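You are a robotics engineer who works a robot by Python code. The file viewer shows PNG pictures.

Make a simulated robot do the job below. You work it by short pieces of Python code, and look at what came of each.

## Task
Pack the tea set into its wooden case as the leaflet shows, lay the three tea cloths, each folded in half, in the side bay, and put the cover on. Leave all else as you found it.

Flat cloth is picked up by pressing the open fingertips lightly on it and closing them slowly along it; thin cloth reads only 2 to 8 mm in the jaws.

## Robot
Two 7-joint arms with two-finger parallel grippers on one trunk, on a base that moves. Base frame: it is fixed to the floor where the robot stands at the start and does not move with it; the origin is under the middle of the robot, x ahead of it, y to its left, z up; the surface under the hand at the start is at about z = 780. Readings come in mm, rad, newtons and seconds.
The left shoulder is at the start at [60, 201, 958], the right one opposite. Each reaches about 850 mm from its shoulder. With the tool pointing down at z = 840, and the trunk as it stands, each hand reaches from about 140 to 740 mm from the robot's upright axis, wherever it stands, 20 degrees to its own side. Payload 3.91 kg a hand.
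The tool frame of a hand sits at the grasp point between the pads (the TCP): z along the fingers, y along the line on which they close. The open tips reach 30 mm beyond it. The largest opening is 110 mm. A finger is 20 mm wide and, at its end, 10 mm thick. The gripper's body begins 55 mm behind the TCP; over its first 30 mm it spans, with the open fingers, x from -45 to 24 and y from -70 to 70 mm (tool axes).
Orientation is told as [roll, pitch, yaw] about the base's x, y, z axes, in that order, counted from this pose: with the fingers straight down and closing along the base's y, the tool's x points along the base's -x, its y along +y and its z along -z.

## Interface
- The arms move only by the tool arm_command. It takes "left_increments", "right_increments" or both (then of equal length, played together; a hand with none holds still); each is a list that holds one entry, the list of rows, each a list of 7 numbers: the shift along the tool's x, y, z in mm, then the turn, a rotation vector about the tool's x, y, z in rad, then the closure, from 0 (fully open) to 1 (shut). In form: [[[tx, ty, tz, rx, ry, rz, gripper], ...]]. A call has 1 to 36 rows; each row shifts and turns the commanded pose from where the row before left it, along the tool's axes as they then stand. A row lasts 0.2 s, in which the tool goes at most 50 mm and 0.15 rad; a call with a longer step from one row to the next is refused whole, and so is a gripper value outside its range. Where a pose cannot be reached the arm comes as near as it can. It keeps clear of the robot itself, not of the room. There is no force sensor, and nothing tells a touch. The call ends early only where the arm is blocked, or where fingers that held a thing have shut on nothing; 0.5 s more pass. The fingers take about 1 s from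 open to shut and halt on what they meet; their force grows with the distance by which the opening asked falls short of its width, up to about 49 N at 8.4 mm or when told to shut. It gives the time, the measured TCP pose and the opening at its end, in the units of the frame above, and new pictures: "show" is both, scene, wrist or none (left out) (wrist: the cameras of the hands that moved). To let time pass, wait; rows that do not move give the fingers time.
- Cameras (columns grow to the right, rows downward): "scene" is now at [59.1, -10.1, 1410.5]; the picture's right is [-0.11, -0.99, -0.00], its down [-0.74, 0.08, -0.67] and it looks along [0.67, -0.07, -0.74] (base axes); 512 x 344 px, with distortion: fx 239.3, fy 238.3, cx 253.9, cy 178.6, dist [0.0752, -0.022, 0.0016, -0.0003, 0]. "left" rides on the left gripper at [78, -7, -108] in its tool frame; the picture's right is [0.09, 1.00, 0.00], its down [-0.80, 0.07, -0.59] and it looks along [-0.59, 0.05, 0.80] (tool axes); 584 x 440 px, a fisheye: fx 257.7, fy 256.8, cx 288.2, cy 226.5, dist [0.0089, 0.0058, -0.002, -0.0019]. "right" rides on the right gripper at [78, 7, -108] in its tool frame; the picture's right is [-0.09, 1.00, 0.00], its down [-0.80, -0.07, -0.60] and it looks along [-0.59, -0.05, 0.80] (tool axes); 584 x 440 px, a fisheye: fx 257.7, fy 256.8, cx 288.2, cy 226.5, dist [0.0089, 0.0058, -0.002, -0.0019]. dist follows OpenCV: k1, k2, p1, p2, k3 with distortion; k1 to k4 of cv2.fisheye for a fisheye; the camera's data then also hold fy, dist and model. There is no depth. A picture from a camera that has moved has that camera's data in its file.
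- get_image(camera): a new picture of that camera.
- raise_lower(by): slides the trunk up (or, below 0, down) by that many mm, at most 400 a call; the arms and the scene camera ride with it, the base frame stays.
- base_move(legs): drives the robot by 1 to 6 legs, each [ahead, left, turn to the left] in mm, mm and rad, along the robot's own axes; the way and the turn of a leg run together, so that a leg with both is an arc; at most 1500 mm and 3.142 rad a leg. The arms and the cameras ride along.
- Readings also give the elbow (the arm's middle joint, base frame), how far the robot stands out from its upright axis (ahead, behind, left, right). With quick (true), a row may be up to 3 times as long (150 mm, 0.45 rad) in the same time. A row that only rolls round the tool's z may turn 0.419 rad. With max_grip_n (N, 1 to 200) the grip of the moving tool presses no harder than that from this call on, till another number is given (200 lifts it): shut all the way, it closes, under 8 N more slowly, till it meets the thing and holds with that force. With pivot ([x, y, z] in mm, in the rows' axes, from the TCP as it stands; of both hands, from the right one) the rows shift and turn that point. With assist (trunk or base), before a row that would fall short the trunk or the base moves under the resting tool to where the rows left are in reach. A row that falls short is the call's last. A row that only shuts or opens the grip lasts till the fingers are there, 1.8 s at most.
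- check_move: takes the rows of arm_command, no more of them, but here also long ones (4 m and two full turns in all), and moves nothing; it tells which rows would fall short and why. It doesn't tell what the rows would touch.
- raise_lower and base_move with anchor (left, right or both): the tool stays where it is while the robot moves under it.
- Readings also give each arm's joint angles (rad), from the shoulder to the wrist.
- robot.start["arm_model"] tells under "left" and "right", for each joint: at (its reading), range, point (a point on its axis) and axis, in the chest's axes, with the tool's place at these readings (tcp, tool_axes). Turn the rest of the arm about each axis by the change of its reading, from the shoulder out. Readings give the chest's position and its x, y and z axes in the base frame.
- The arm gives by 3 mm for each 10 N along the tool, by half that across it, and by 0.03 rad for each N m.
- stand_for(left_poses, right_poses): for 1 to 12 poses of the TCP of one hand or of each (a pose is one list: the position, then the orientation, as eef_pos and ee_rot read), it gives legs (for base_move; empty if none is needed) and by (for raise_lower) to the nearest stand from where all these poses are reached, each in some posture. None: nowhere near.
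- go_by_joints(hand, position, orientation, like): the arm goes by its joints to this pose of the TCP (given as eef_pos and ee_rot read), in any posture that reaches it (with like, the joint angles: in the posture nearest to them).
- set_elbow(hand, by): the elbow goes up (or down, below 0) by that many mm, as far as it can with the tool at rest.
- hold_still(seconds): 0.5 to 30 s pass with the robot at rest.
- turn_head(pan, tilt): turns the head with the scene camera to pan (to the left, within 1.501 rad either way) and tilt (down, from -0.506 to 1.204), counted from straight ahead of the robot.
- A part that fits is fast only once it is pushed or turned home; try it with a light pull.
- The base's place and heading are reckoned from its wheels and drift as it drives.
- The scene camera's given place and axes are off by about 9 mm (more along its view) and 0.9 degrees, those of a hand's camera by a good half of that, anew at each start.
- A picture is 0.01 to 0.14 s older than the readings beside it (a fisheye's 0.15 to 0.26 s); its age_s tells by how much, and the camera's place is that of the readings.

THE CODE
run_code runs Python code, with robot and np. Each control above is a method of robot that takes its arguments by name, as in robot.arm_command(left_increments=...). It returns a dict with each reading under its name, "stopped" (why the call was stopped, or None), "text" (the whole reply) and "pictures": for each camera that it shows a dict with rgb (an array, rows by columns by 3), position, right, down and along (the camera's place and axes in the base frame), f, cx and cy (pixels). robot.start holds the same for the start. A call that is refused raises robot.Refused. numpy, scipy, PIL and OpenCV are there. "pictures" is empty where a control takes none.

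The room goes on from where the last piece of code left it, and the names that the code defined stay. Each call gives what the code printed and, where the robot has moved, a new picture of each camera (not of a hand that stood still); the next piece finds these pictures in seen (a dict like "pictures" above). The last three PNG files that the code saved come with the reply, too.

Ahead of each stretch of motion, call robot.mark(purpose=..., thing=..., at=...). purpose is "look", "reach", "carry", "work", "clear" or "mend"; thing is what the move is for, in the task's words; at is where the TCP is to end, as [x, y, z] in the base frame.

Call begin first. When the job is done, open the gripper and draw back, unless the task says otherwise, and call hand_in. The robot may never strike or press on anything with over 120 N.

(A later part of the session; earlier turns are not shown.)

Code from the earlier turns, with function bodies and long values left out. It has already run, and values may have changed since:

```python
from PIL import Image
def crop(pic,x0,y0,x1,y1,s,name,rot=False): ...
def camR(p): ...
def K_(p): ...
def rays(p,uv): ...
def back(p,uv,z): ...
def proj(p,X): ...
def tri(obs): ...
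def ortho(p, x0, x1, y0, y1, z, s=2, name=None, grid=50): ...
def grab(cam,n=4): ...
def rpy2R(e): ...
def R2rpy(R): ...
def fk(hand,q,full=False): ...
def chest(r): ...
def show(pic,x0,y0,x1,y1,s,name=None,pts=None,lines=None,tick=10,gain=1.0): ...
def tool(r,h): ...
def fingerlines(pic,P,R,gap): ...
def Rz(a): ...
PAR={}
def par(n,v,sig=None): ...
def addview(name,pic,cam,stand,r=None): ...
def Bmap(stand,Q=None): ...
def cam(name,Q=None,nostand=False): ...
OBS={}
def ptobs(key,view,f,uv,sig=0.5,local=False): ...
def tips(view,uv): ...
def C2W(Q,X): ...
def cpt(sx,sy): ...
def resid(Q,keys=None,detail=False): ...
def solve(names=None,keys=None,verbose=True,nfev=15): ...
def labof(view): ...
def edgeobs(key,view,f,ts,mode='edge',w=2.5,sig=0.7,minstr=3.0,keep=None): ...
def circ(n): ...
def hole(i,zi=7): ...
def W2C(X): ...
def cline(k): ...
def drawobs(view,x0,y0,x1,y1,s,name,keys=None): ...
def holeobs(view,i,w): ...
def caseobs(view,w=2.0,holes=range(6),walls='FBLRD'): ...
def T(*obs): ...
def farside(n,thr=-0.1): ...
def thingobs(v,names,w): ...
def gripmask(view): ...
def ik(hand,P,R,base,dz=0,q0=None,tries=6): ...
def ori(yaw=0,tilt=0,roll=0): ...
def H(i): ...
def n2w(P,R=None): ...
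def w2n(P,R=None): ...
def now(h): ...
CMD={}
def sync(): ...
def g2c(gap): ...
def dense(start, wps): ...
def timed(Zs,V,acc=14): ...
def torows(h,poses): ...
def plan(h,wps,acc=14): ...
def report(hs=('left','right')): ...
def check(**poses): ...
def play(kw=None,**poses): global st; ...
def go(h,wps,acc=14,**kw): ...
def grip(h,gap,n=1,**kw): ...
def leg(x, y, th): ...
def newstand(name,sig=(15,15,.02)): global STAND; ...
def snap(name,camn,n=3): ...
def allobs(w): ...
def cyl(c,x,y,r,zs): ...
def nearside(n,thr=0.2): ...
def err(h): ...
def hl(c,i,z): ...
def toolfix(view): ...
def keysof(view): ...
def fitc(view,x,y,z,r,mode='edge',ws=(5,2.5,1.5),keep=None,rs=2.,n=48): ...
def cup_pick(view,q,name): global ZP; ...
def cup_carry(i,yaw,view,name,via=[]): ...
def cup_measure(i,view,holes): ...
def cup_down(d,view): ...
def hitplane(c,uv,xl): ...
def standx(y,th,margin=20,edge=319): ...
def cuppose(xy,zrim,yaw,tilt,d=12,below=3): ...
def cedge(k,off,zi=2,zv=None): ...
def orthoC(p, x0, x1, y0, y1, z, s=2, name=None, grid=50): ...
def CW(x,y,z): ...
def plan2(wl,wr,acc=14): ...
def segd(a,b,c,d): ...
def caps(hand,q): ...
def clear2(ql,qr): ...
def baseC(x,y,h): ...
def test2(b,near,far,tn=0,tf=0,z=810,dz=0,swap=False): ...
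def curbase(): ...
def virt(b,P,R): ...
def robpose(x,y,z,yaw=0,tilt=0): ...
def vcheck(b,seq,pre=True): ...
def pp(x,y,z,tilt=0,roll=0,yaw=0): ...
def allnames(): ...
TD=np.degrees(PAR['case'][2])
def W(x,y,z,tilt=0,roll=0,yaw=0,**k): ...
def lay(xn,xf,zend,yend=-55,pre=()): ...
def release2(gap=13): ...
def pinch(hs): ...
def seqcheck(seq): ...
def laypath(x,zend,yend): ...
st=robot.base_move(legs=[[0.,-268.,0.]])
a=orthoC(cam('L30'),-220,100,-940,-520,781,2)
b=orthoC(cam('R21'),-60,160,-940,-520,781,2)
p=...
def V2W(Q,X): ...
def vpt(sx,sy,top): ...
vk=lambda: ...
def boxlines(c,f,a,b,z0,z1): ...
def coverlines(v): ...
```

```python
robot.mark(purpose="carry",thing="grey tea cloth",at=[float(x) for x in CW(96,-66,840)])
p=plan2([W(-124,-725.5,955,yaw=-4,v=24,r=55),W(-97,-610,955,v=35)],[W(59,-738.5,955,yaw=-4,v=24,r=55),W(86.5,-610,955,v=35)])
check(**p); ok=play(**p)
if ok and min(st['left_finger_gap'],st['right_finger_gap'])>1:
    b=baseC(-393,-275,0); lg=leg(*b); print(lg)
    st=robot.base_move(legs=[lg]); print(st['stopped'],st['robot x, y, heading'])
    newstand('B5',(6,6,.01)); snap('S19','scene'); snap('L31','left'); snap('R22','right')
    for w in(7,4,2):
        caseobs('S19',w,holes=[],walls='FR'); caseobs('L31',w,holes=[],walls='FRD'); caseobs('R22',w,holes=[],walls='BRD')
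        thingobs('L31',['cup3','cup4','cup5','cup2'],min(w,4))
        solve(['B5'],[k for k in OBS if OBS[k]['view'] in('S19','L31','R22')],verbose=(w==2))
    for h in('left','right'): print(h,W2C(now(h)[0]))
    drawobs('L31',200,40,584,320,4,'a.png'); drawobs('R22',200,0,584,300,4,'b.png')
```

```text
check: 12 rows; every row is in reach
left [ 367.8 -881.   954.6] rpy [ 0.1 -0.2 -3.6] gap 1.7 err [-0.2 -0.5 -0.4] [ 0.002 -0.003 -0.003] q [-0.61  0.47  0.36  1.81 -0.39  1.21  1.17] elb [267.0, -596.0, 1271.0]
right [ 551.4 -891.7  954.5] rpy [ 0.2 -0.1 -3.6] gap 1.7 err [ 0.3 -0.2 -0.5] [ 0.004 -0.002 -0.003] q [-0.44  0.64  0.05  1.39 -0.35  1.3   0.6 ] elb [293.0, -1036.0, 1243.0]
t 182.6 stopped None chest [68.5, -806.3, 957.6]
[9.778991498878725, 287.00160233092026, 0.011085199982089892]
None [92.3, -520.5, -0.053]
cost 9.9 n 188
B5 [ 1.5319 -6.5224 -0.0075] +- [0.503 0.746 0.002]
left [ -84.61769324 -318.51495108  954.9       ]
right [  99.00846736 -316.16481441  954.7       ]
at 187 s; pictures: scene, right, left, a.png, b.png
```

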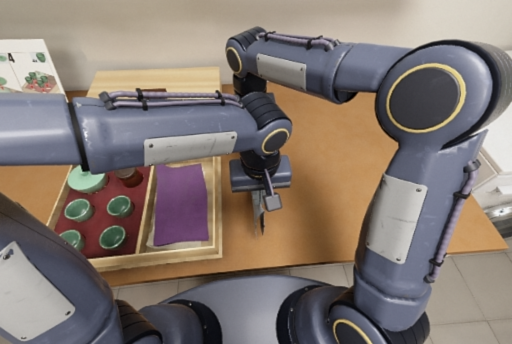

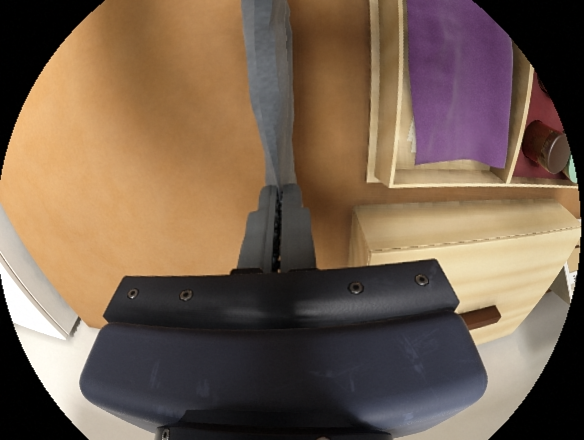

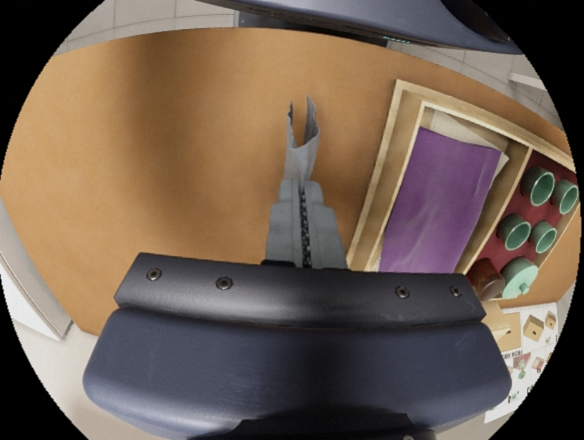

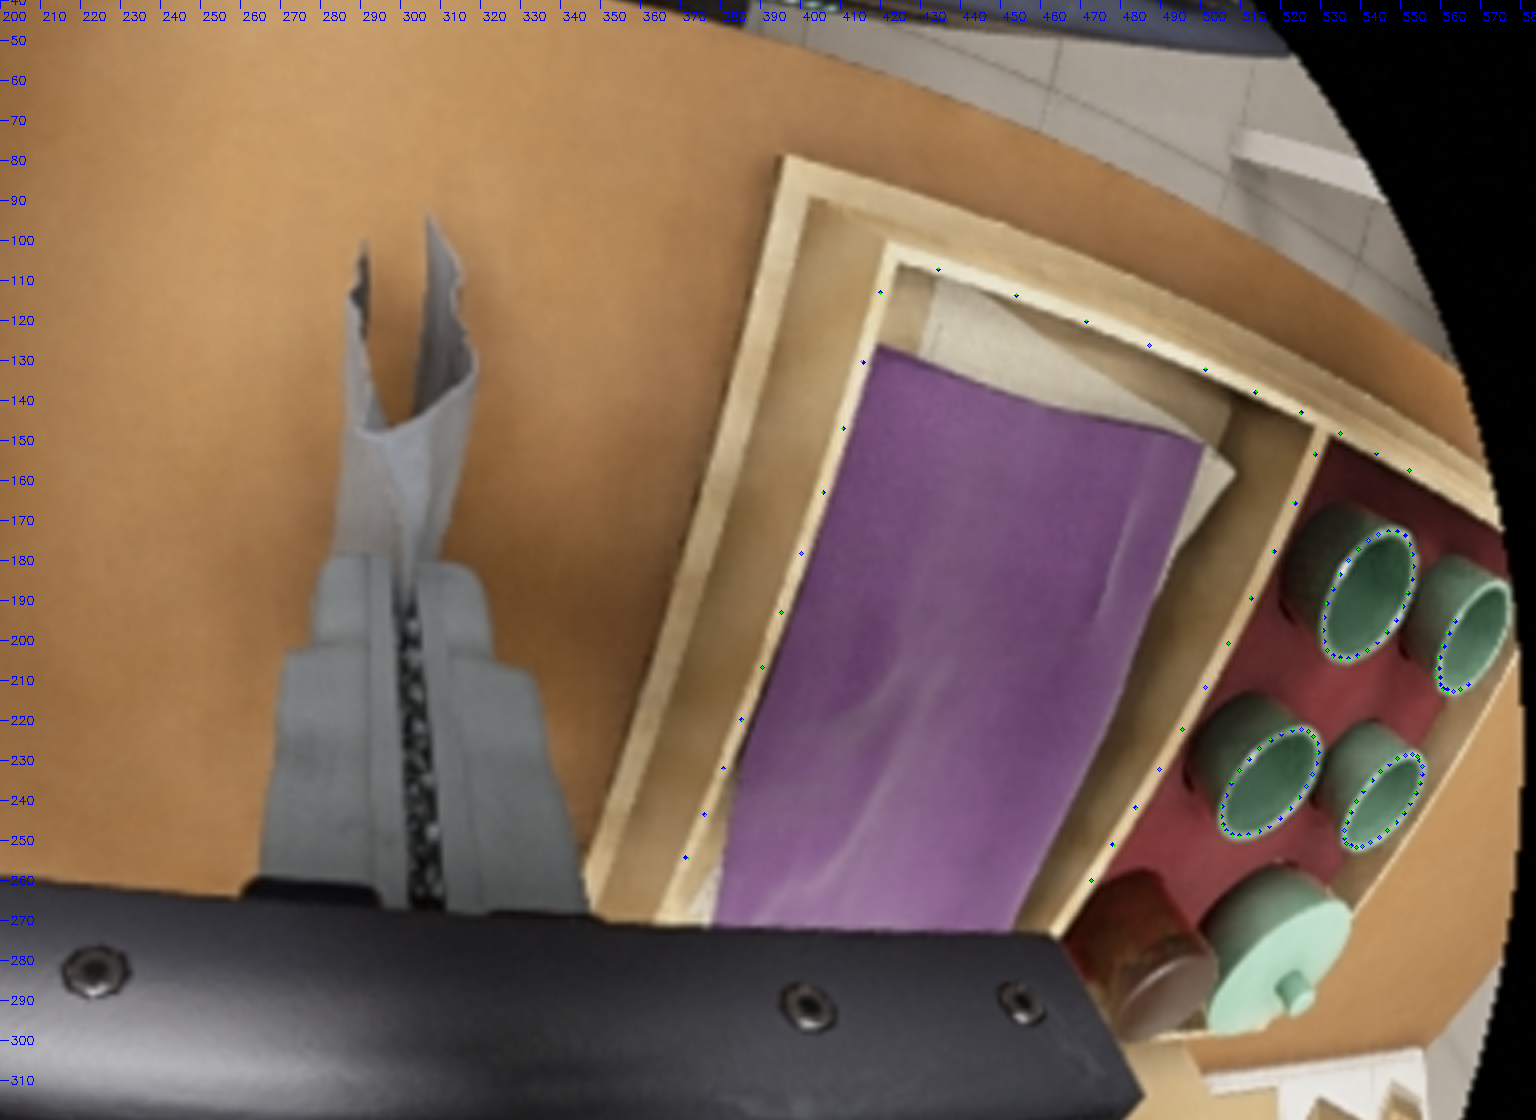

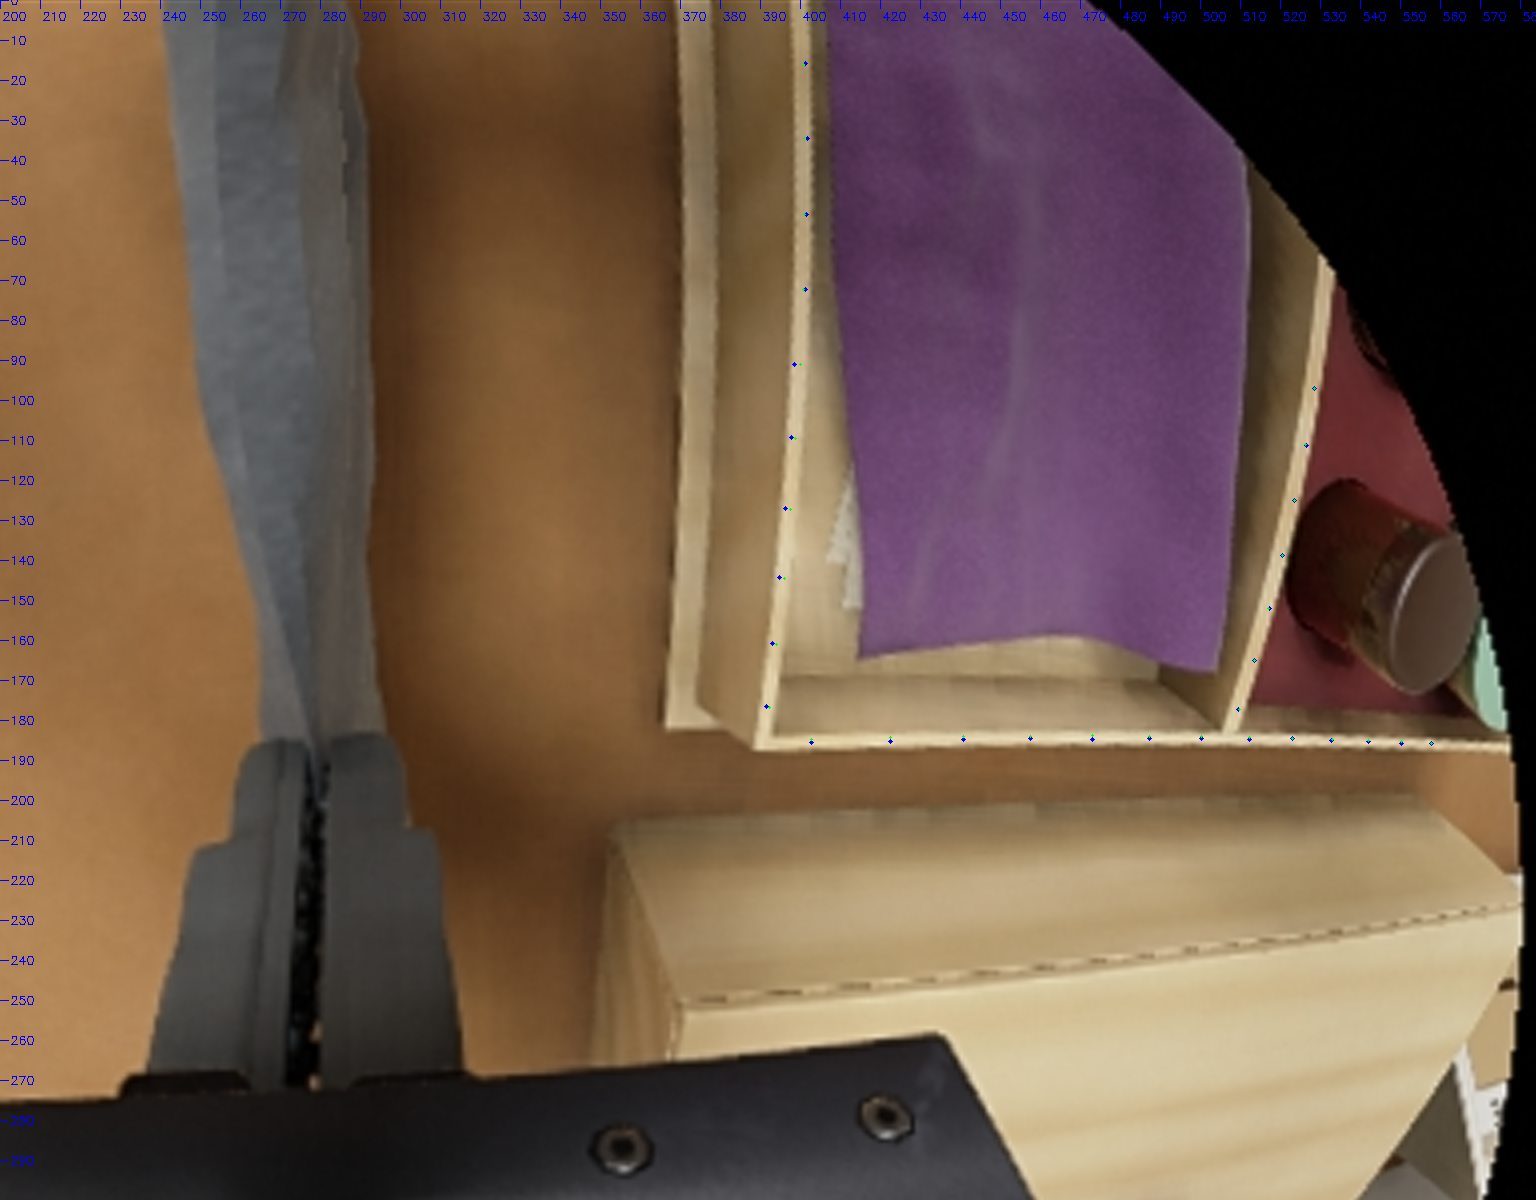

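```python
def laypath(x,zend,yend): return [W(x,-195,953,v=35,r=50),W(x,-120,895,v=20,r=30),W(x,yend,zend,v=14)]
p=plan2(laypath(-90,840,-63),laypath(93.6,840,-63))
check(**p); play(**p)
snap('S20','scene',2); snap('L32','left',2); snap('R23','right',2)
a=orthoC(cam('L32'),-170,60,-240,20,800,2.5); b=orthoC(cam('R23'),-30,170,-240,20,800,2.5)
Image.fromarray(np.vstack([b,a])).save('a.png')
```

```text
check: 15 rows; every row is in reach
left [ 408.  -334.7  840. ] rpy [-0.2  0.3 -3.4] gap 1.7 err [0.5 0.2 0. ] [-0.004  0.005  0.   ] q [-0.05  0.16  0.04  2.33 -0.52  0.76  0.5 ] elb [221.0, -213.0, 1272.0]
right [ 590.6 -345.6  840.5] rpy [ 0.1  0.  -3.3] gap 1.7 err [-0.2  0.2  0.5] [ 0.002 -0.     0.001] q [-0.75  1.27  0.06  0.82 -0.32  1.31  0.9 ] elb [387.0, -563.0, 1126.0]
t 190.8 stopped None chest [94.1, -519.5, 957.6]
at 191 s; pictures: scene, right, left, a.png
```

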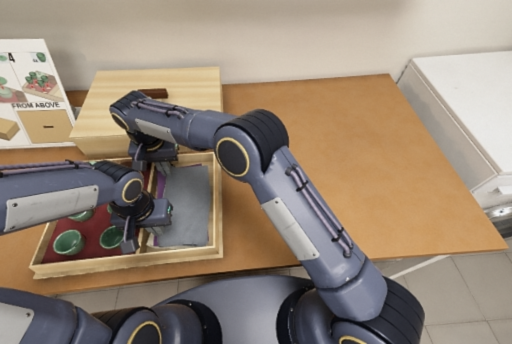

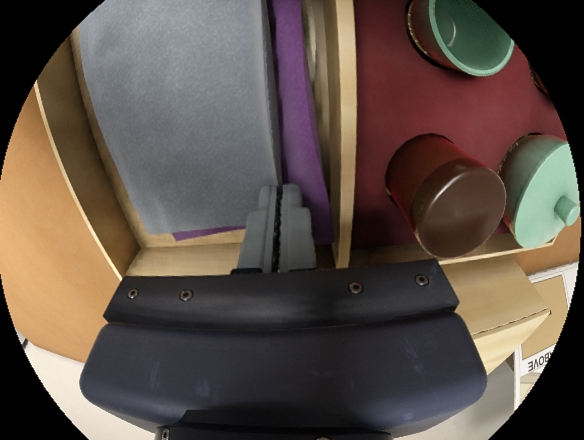

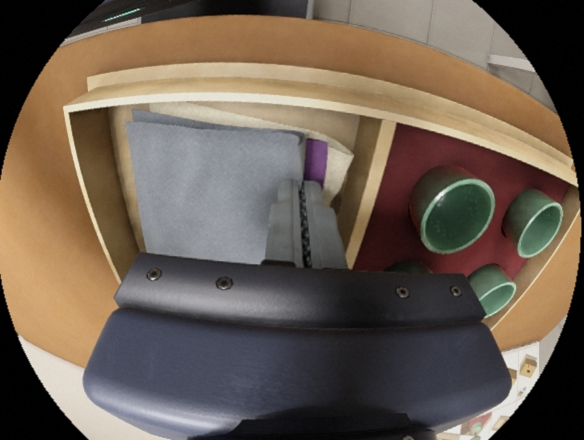

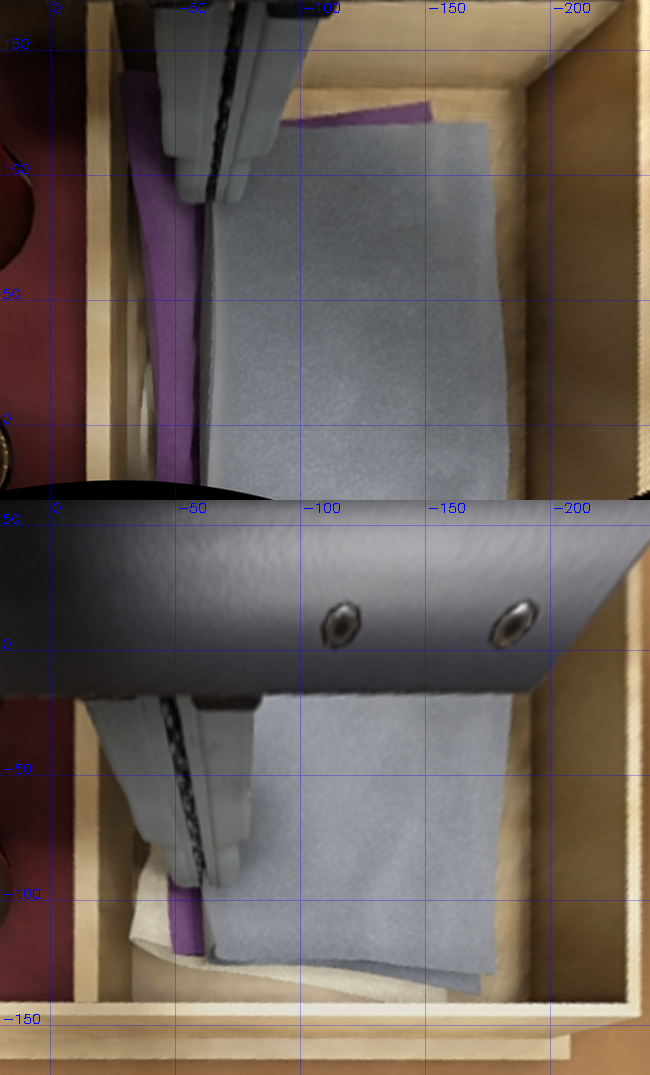

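```python
robot.mark(purpose="clear",thing="grey tea cloth",at=[float(x) for x in CW(-60,-410,935)])
release2(18)
hc=W2C([*PAR['cover'][:2],0]); print(hc)
robot.mark(purpose="reach",thing="cover",at=[float(x) for x in CW(hc[0]-8,hc[1],905)])
p=plan2([W(-90,-63,925,v=30,r=35,gap=19),W(20,-20,965,tilt=6,r=100,gap=50),W(hc[0]-50,hc[1],965,tilt=25,gap=104,r=25),W(hc[0]-22,hc[1],942,tilt=25)],
        [W(93,-66,925,v=30,r=35,gap=19),W(70,-330,940,r=100,gap=40),W(-55,-410,935,gap=60,r=25),W(-60,-412,935)])
check(**p)
```

```text
left [ 407.8 -334.9  843.5] rpy [-0.3 -0.2 -3.4] gap 17.7 err [ 0.3  0.  -0.5] [-0.005 -0.004  0.   ] q [-0.05  0.14  0.05  2.33 -0.52  0.77  0.49] elb [216.0, -213.0, 1273.0]
right [ 591.4 -344.8  844.1] rpy [ 0.   0.1 -3.3] gap 17.7 err [0.6 1.  0.1] [0.    0.002 0.001] q [-0.75  1.28  0.06  0.81 -0.32  1.32  0.9 ] elb [386.0, -563.0, 1126.0]
t 192.3 stopped None chest [94.1, -519.4, 957.6]
[363.31663425 -13.00711705   0.        ]
check: 19 rows; every row is in reach
at 192 s; pictures: scene, right, left
```

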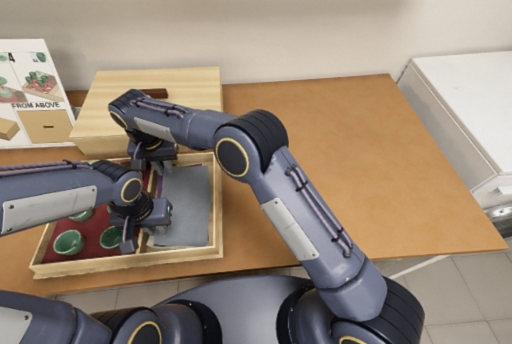

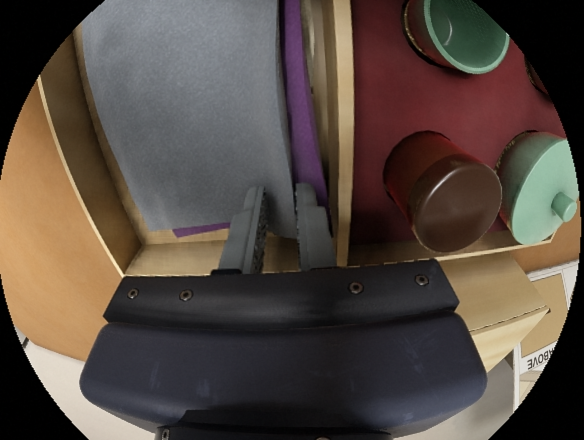

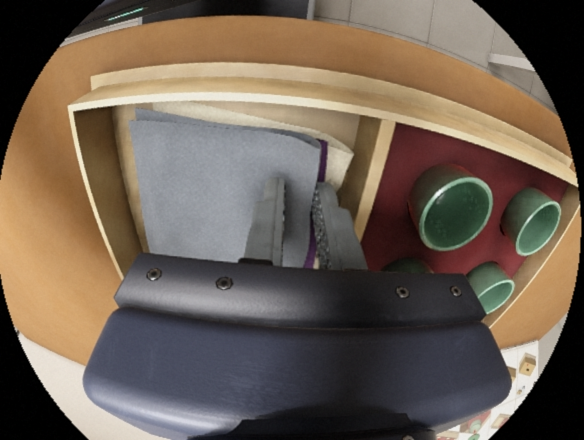

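```python
p=plan2([W(-90,-63,925,v=30,r=35,gap=19),W(-45,-25,965,tilt=4,r=100,gap=50),W(hc[0]-50,hc[1],965,tilt=25,gap=104,r=25),W(hc[0]-22,hc[1],942,tilt=25)],
        [W(93,-66,925,v=30,r=35,gap=19),W(70,-330,940,r=100,gap=40),W(-55,-410,935,gap=60,r=25),W(-60,-412,935)])
check(**p); play(**p)
snap('S21','scene',3); snap('L33','left',3); snap('R24','right',3)
show(cam('L33'),0,0,584,300,2.6,'a.png',lines=coverlines('L33'))
show(cam('R24'),350,0,584,300,4.5,'b.png'); show(cam('S21'),10,120,240,290,6,'c.png');
```

```text
check: 21 rows; every row is in reach
left [ 841.6 -309.9  942.1] rpy [ -0.3 -24.9  -3.4] gap 104.0 err [0.6 0.7 0.1] [-0.004  0.002 -0.002] q [ 0.01  0.94  0.05  0.68 -0.4   1.09  0.04] elb [439.0, -265.0, 1144.0]
right [ 416.2 -683.7  934.9] rpy [ 0.1 -0.1 -3.4] gap 59.8 err [-0.5  1.3 -0.1] [ 0.002 -0.002  0.   ] q [-0.41  0.13  0.02  2.08 -0.36  1.11  0.62] elb [177.0, -825.0, 1278.9]
t 197.7 stopped None chest [94.5, -520.4, 957.6]
at 198 s; pictures: scene, right, left, a.png, b.png, c.png
```

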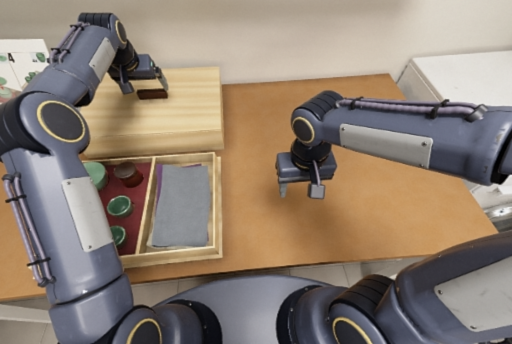

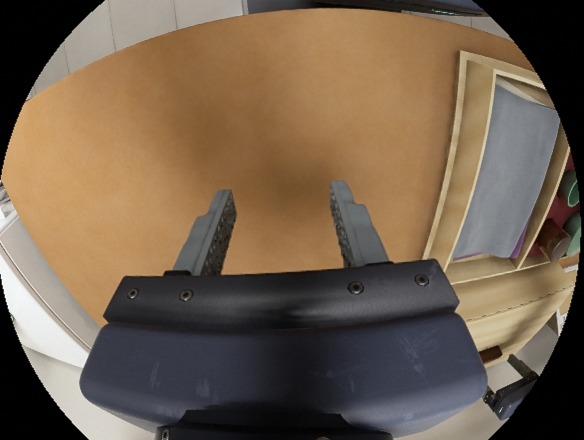

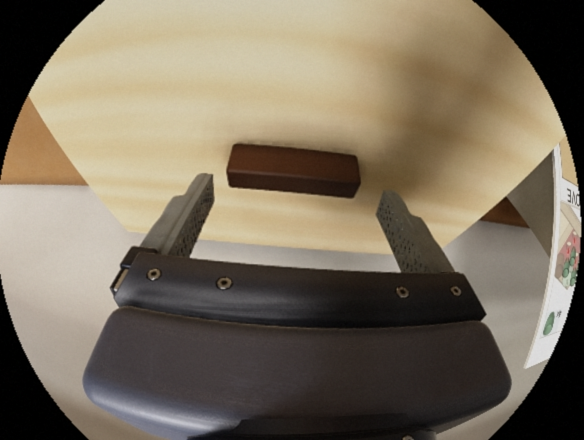

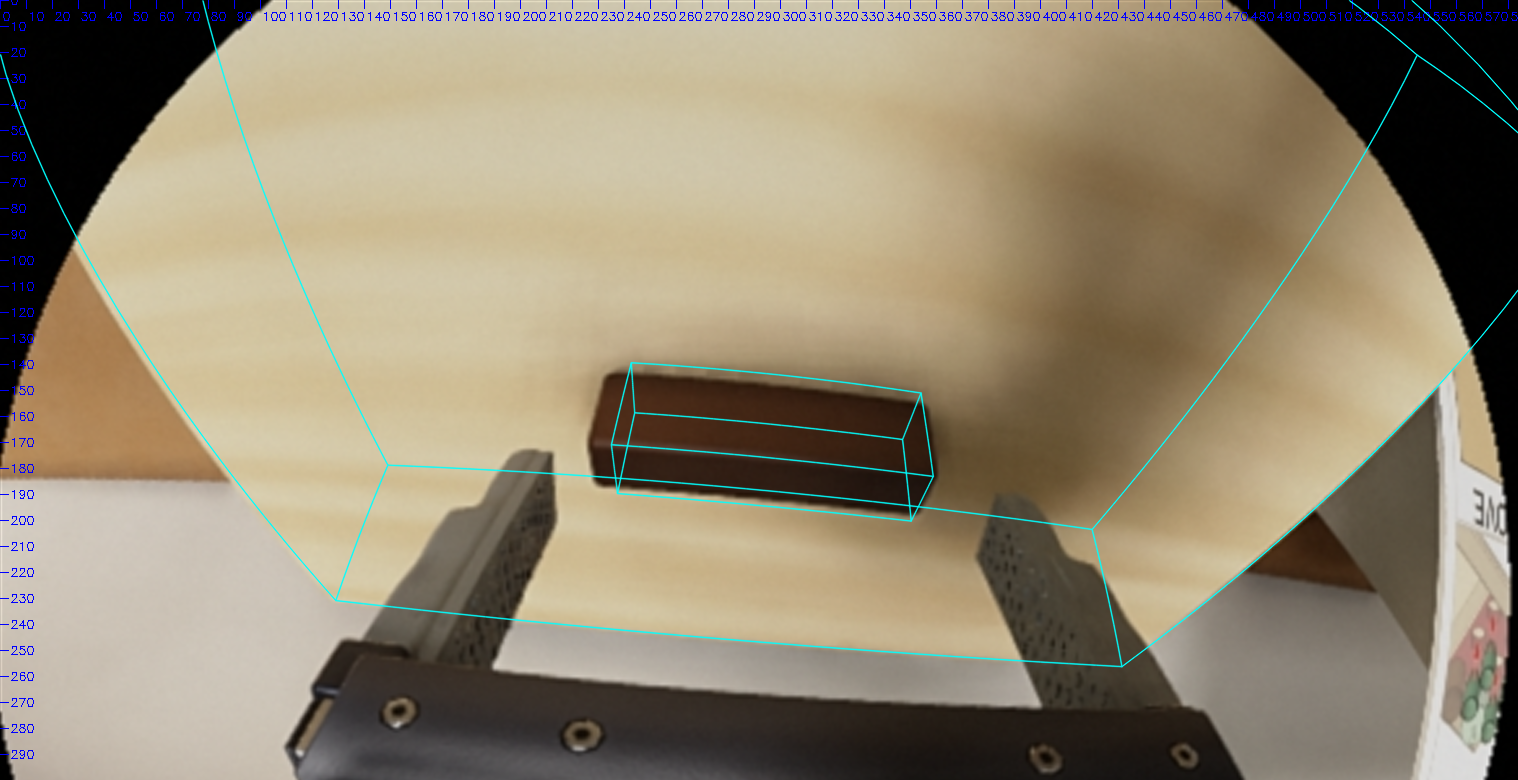

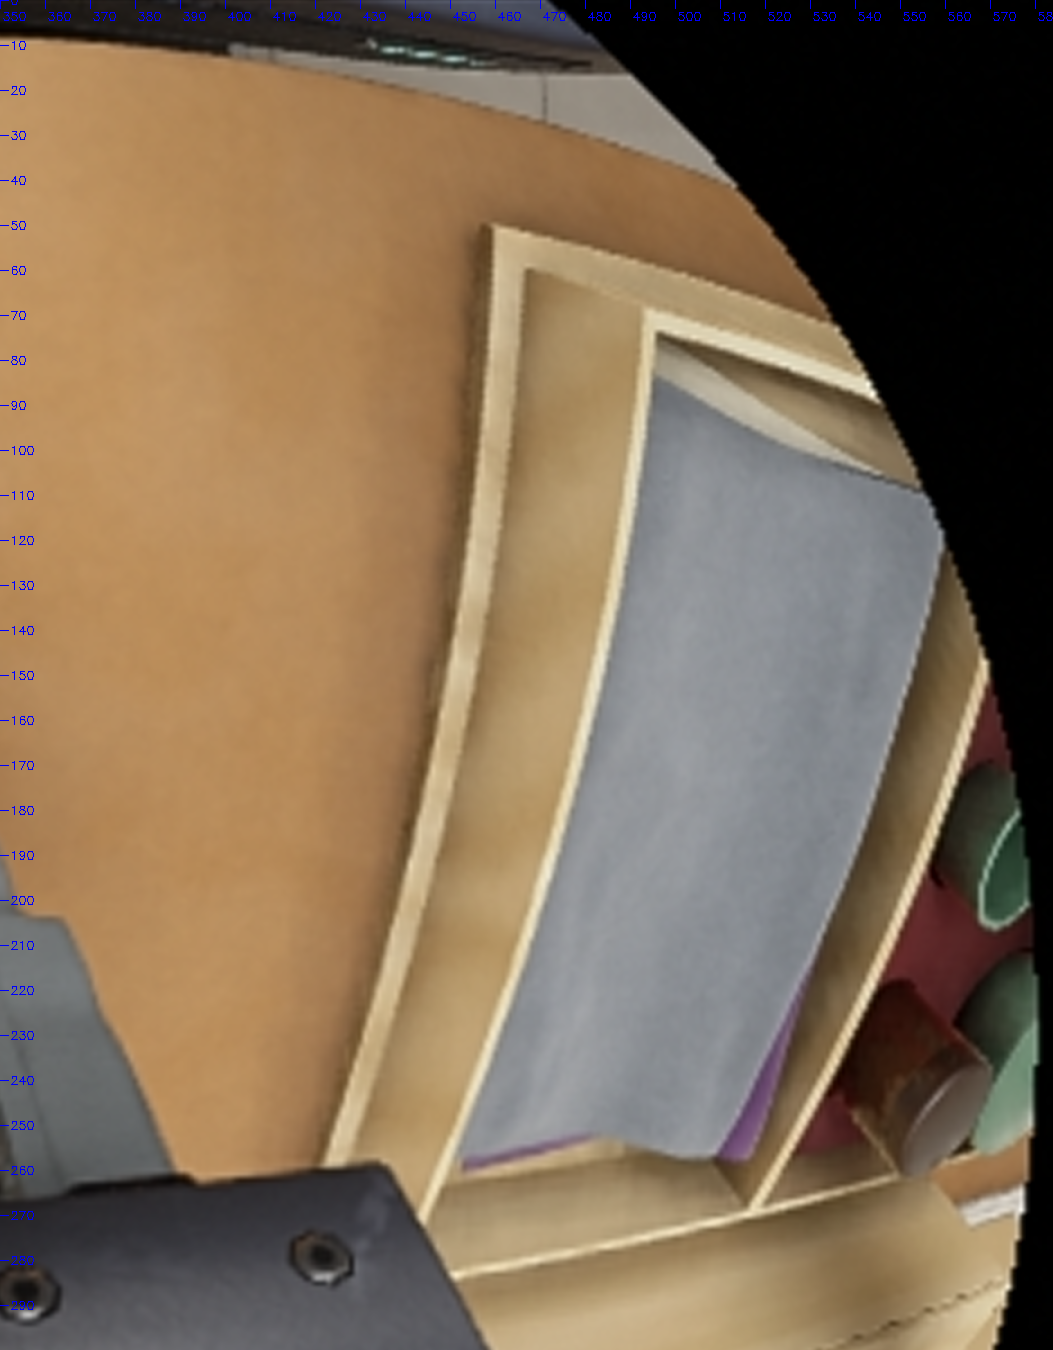

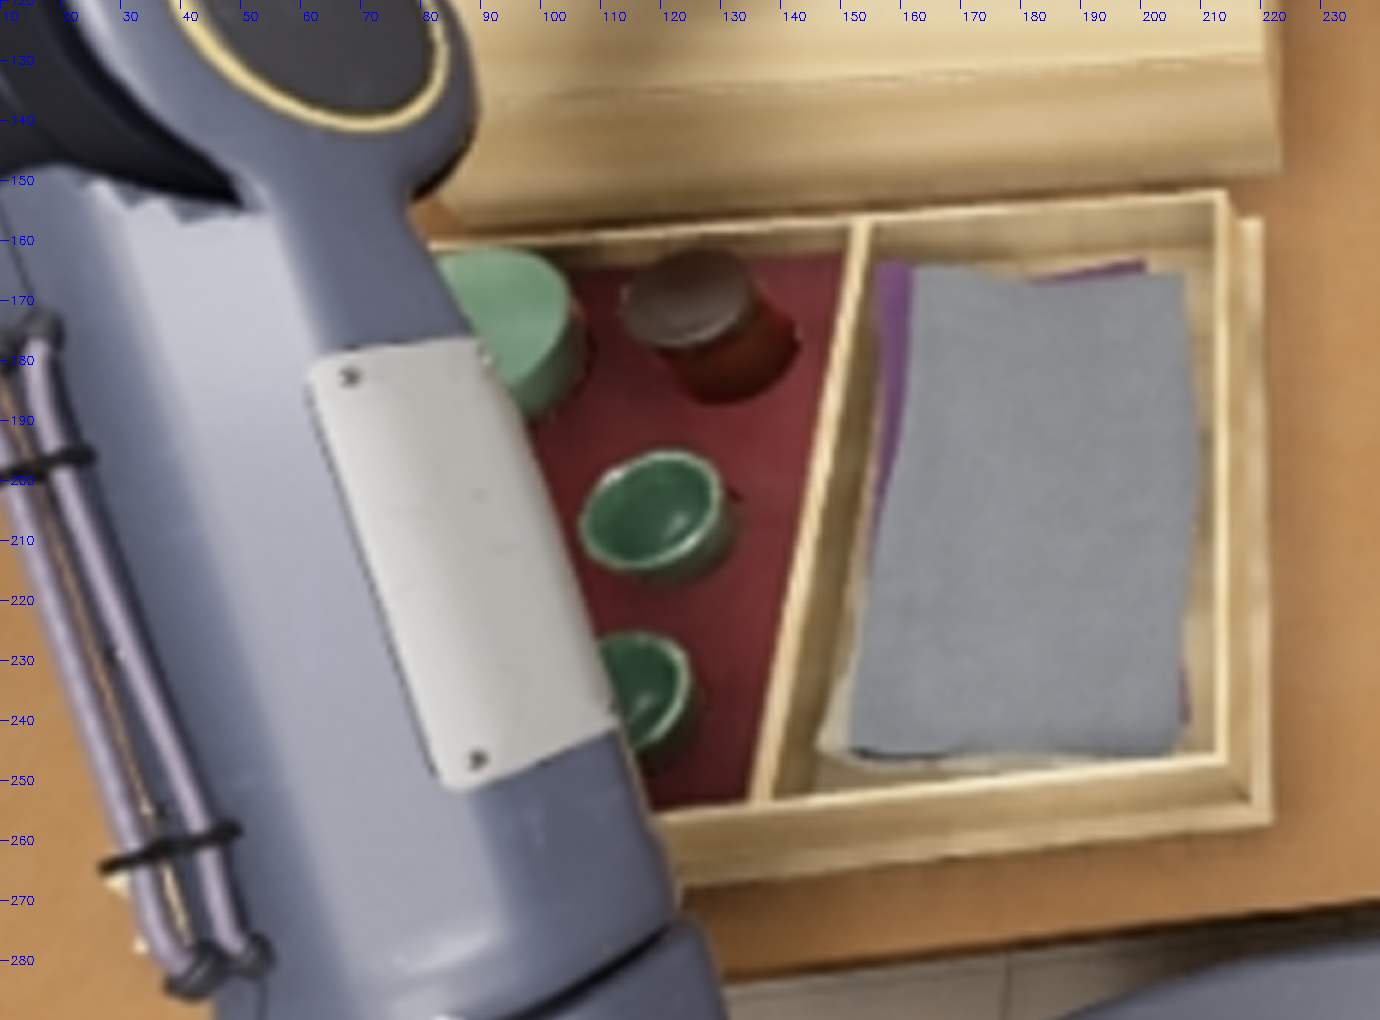

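```python
def vedge(k,top=True):
    def f(Q,t):
        a,b,z=Q['vdim']; z=z if top else Q['zt'][0]; o=np.ones(len(t))
        return V2W(Q,np.stack({'F':(-a*o,b*t,z*o),'B':(a*o,b*t,z*o),'L':(a*t,b*o,z*o),'R':(a*t,-b*o,z*o)}[k],1))
    return f
def hedge(k):
    def f(Q,t):
        l,w,z=Q['hand']; z0=Q['vdim'][2]; o=np.ones(len(t)); zz=(z+z0)/2+(z-z0)/2*t
        X={'Fb':(-w*o,l*t,z0*o),'Bt':(w*o,l*t,z*o),'Lv':(-w*o,l*o,zz),'Rv':(-w*o,-l*o,zz),'Lt':(w*t,l*o,z*o),'Rt':(w*t,-l*o,z*o)}[k]
        return V2W(Q,np.stack(X,1)+[*Q['hoff'],0])
    return f
par('hand',[43,8,899],[5,2,3]); par('hoff',[0,0],.3)
PAR['cover'][1]-=2
TS=np.linspace(-.92,.92,24)
for w in(6,3,2):
    for k in'LRB': edgeobs('L33v'+k,'L33',vedge(k),TS,'edge',w,minstr=.8,keep=(lambda uv,X,c:uv[:,0]<545))
    for k in('Fb','Bt'): edgeobs('L33v'+k,'L33',hedge(k),np.linspace(-.8,.8,10),'edge',w)
    for k in('Lv','Rv','Lt','Rt'): edgeobs('L33v'+k,'L33',hedge(k),np.linspace(-.6,.6,5),'edge',w)
    solve(['v_L33','cover','hand','hoff'],keysof('L33'),verbose=False)
for v in('S21','S19'):
    edgeobs(v+'vR',v,vedge('R'),TS[::2],'edge',3); edgeobs(v+'vB',v,vedge('B'),np.linspace(-.9,-.2,8),'edge',3,minstr=.8)
caseobs('R24',2,holes=[],walls='FRD'); caseobs('S21',2,holes=[],walls='RD')
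solve(allnames(),verbose=['cover','vdim','hand','hoff','B5','case','cdim','zt','m_left'])
print(PAR['v_L33'],toolfix('L33')[0]-now('left')[0])
show(cam('L33'),0,60,584,300,2.6,'a.png',lines=coverlines('L33')); show(cam('L33'),210,125,380,215,8,'b.png',lines=coverlines('L33'),gain=1.8)
Pf,Rf=toolfix('L33'); print('cover centre - tool',W2C([*PAR['cover'][:2],0])-W2C(Pf),'yaw',np.degrees(PAR['cover'][2]-R2rpy(Rf)[2]))
```

```text
cost 226.4 n 4641
m_left [-5.302   1.1619  3.2734  0.0053 -0.0009 -0.0102] +- [0.244 0.357 0.434 0.001 0.001 0.001]
zt [778.7] +- [0.9]
case [ 501.3157 -277.3698   -0.0597] +- [0.51  0.437 0.001]
cdim [146.8 202.1 826.4   5.  -22.8  10.  787.1 804.2] +- [  0.2   0.2   0.4 999.9   0.3 999.9   0.5   0.5]
cover [ 863.6576 -312.6275   -0.056 ] +- [0.918 0.943 0.003]
vdim [160.9 217.8 872.4] +- [0.8 0.6 0.7]
hand [ 44.7   8.9 899.1] +- [0.2 0.4 0.8]
hoff [ 0.2 -0. ] +- [0.3 0.3]
B5 [ 1.4201 -7.0557 -0.0051] +- [0.851 1.094 0.002]
[ 0.2748731  -0.46839122 -0.20526367 -0.00032675  0.00049622  0.00018157] [-0.39232659  0.32024185 -0.28795391]
cover centre - tool [  23.31296331   -2.88208872 -941.81204609] yaw 0.05333765196837054
at 198 s; pictures: a.png, b.png
```

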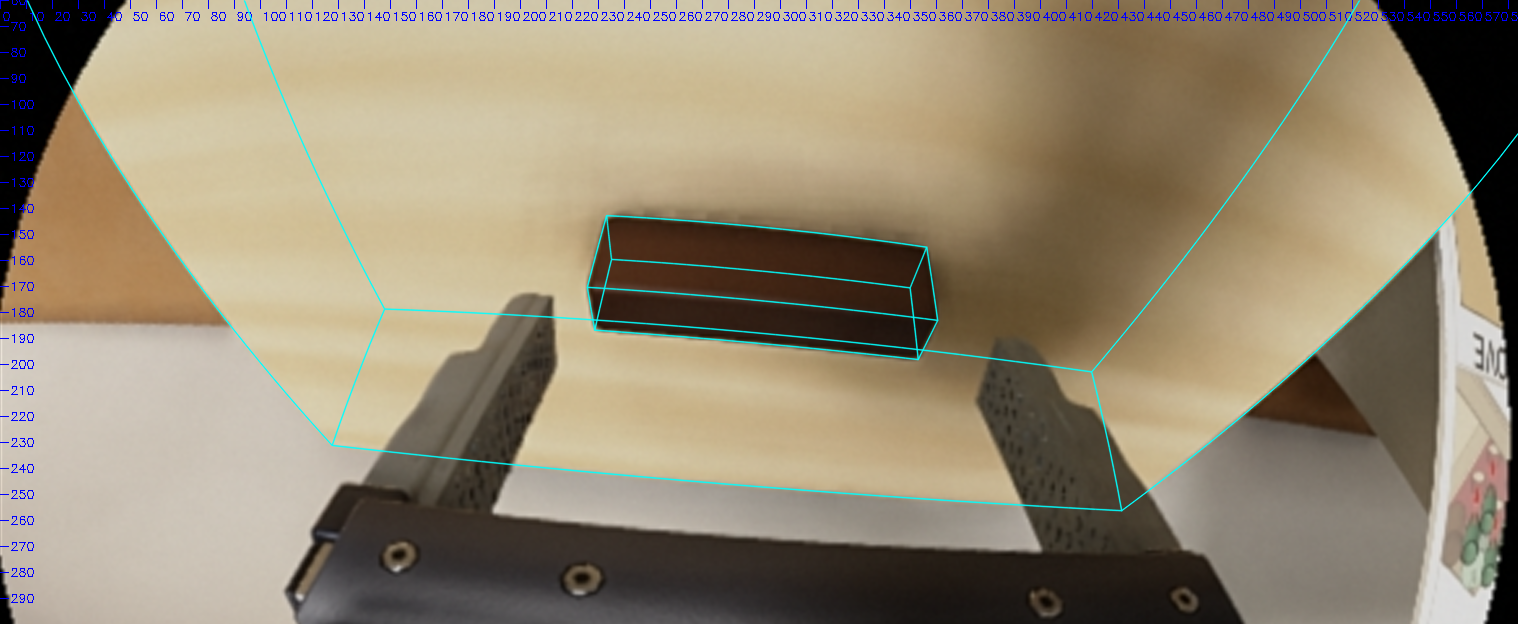

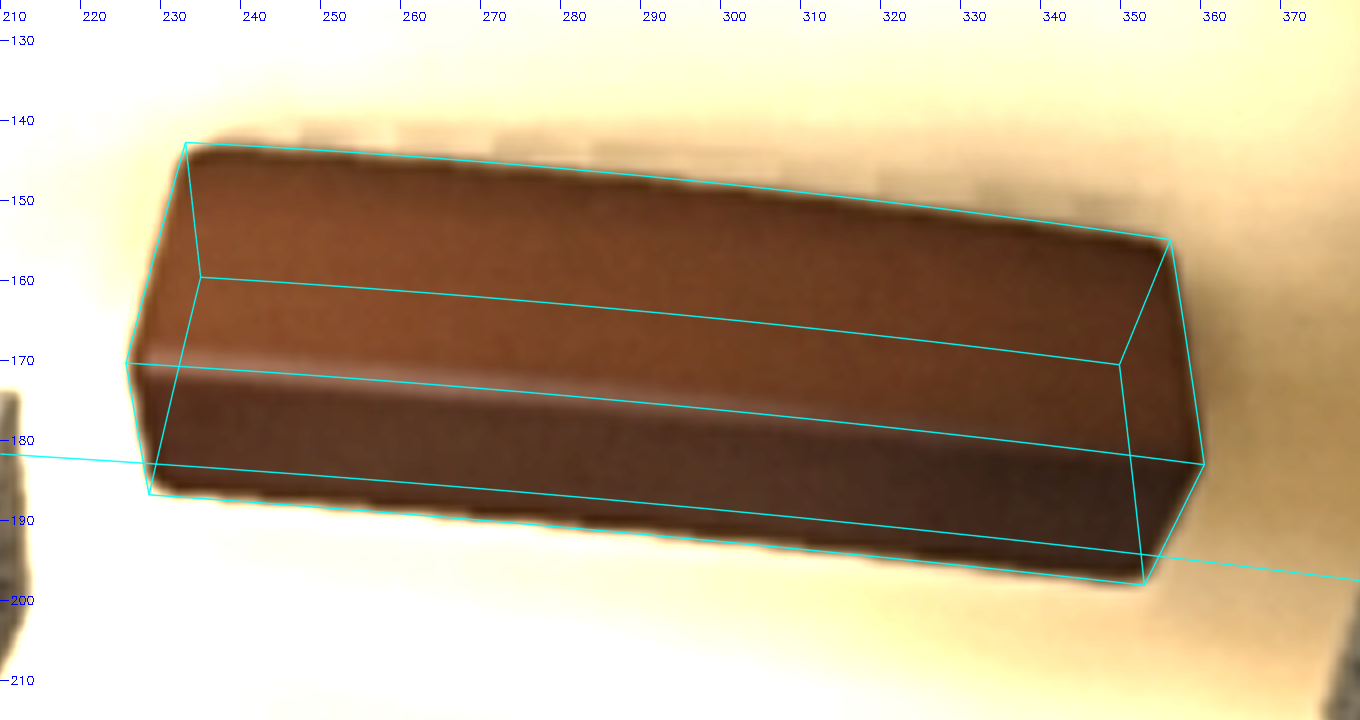

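```python
TD=np.degrees(PAR['case'][2]); VD=np.degrees(PAR['cover'][2])
Pf,Rf=toolfix('L33'); fix=Pf-now('left')[0]; e=err('left')
G=V2W(PAR,[-8,0,906.2])-fix; RG=ori(VD,25); g=W2C(G); print(g)
p=plan('left',[dict(p=G,R=RG,v=14),W(g[0]-12,g[1],965,25,r=20),W(g[0]-70,g[1],1008,25),W(-8,0,1008,25),W(-8,0,914,25)]); check(left=p)
go('left',[dict(p=G-e+[-4,0,12],R=RG,v=14,r=8),dict(p=G-e,v=10)])
snap('L34','left',2)
grip('left',0,max_grip_n=200)
snap('L35','left',2)
show(cam('L35'),0,60,584,300,2.6,'a.png',lines=coverlines('L35'));
```

```text
[356.21142028 -13.88651149 906.48795391]
check: 16 rows; every row is in reach
left [ 856.4 -312.9  906.8] rpy [ -0.3 -24.9  -3.3] gap 104.0 err [0.9 0.4 0.4] [-0.004  0.002 -0.003] q [ 0.02  1.03  0.04  0.63 -0.4   1.05  0.03] elb [455.0, -271.0, 1119.0]
t 198.9 stopped None chest [94.5, -520.5, 957.7]
left [ 856.4 -313.1  906.8] rpy [ -0.2 -24.8  -3.3] gap 89.8 err [0.9 0.2 0.4] [-0.003  0.003 -0.002] q [ 0.02  1.03  0.04  0.62 -0.4   1.06  0.03] elb [456.0, -271.0, 1119.0]
t 200.2 stopped None chest [94.4, -520.6, 957.6]
at 200 s; pictures: scene, left, a.png
```

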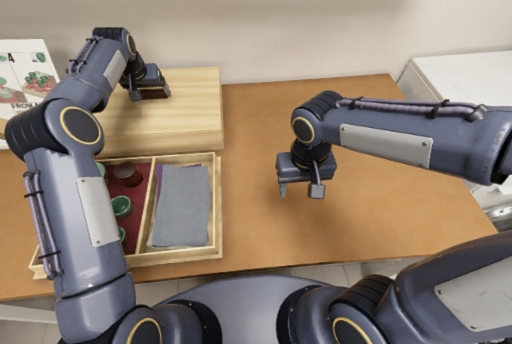

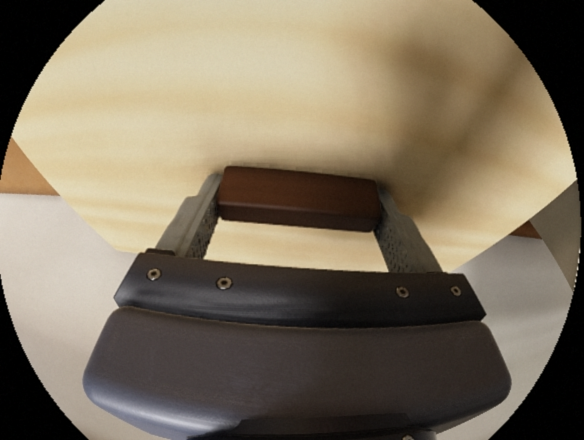

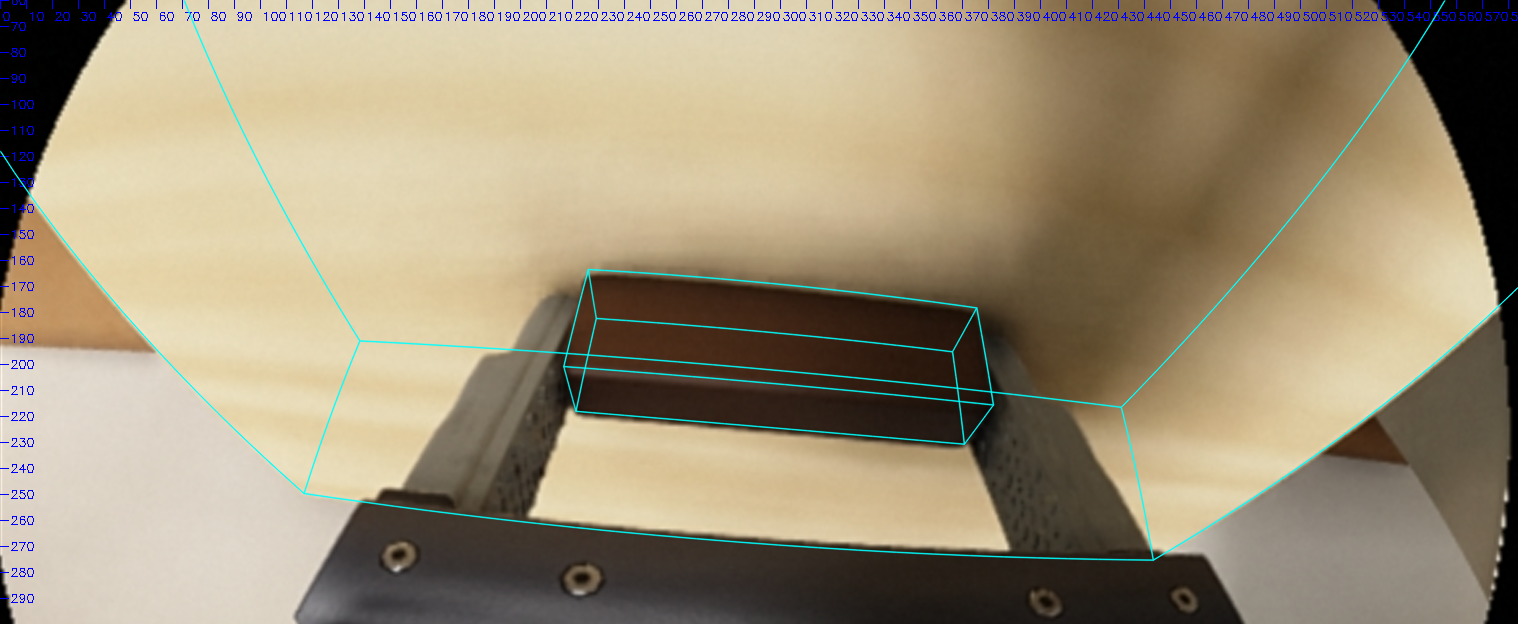

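```python
robot.mark(purpose="carry",thing="cover",at=[float(x) for x in CW(-8,0,915)])
gc=W2C(n2w(CMD['left'][0])); TG=now('left')
p=plan('left',[dict(p=CW(gc[0]-3,gc[1],950),v=18,r=20),dict(p=CW(gc[0]-28,gc[1],1010),v=25)],acc=8); check(left=p); play(left=p)
snap('L36','left',2); snap('S22','scene',3); snap('R25','right',2)
def heldlines(v,fixv=np.zeros(3)):
    c=cam(v); P,R=now('left'); D=R@TG[1].T; f=lambda Q,X:(V2W(Q,X)-TG[0])@D.T+P+fixv
    a,b,z=PAR['vdim']; hl_,hw,hz=PAR['hand']
    return boxlines(c,f,a,b,PAR['zt'][0],z)+boxlines(c,f,hw,hl_,z,hz)
show(cam('L36'),0,60,584,300,2.6,'a.png',lines=heldlines('L36')); show(cam('S22'),20,20,250,190,6,'b.png',lines=heldlines('S22'));
```

```text
check: 8 rows; every row is in reach
left [ 827.9 -311.6 1010.5] rpy [ -0.3 -25.   -3.3] gap 89.8 err [ 0.4 -0.   0.5] [-0.005  0.001 -0.003] q [-0.04  0.88  0.04  0.59 -0.39  1.25  0.02] elb [427.0, -272.0, 1163.0]
t 202.2 stopped None chest [94.7, -520.4, 957.6]
at 202 s; pictures: scene, left, a.png, b.png
```

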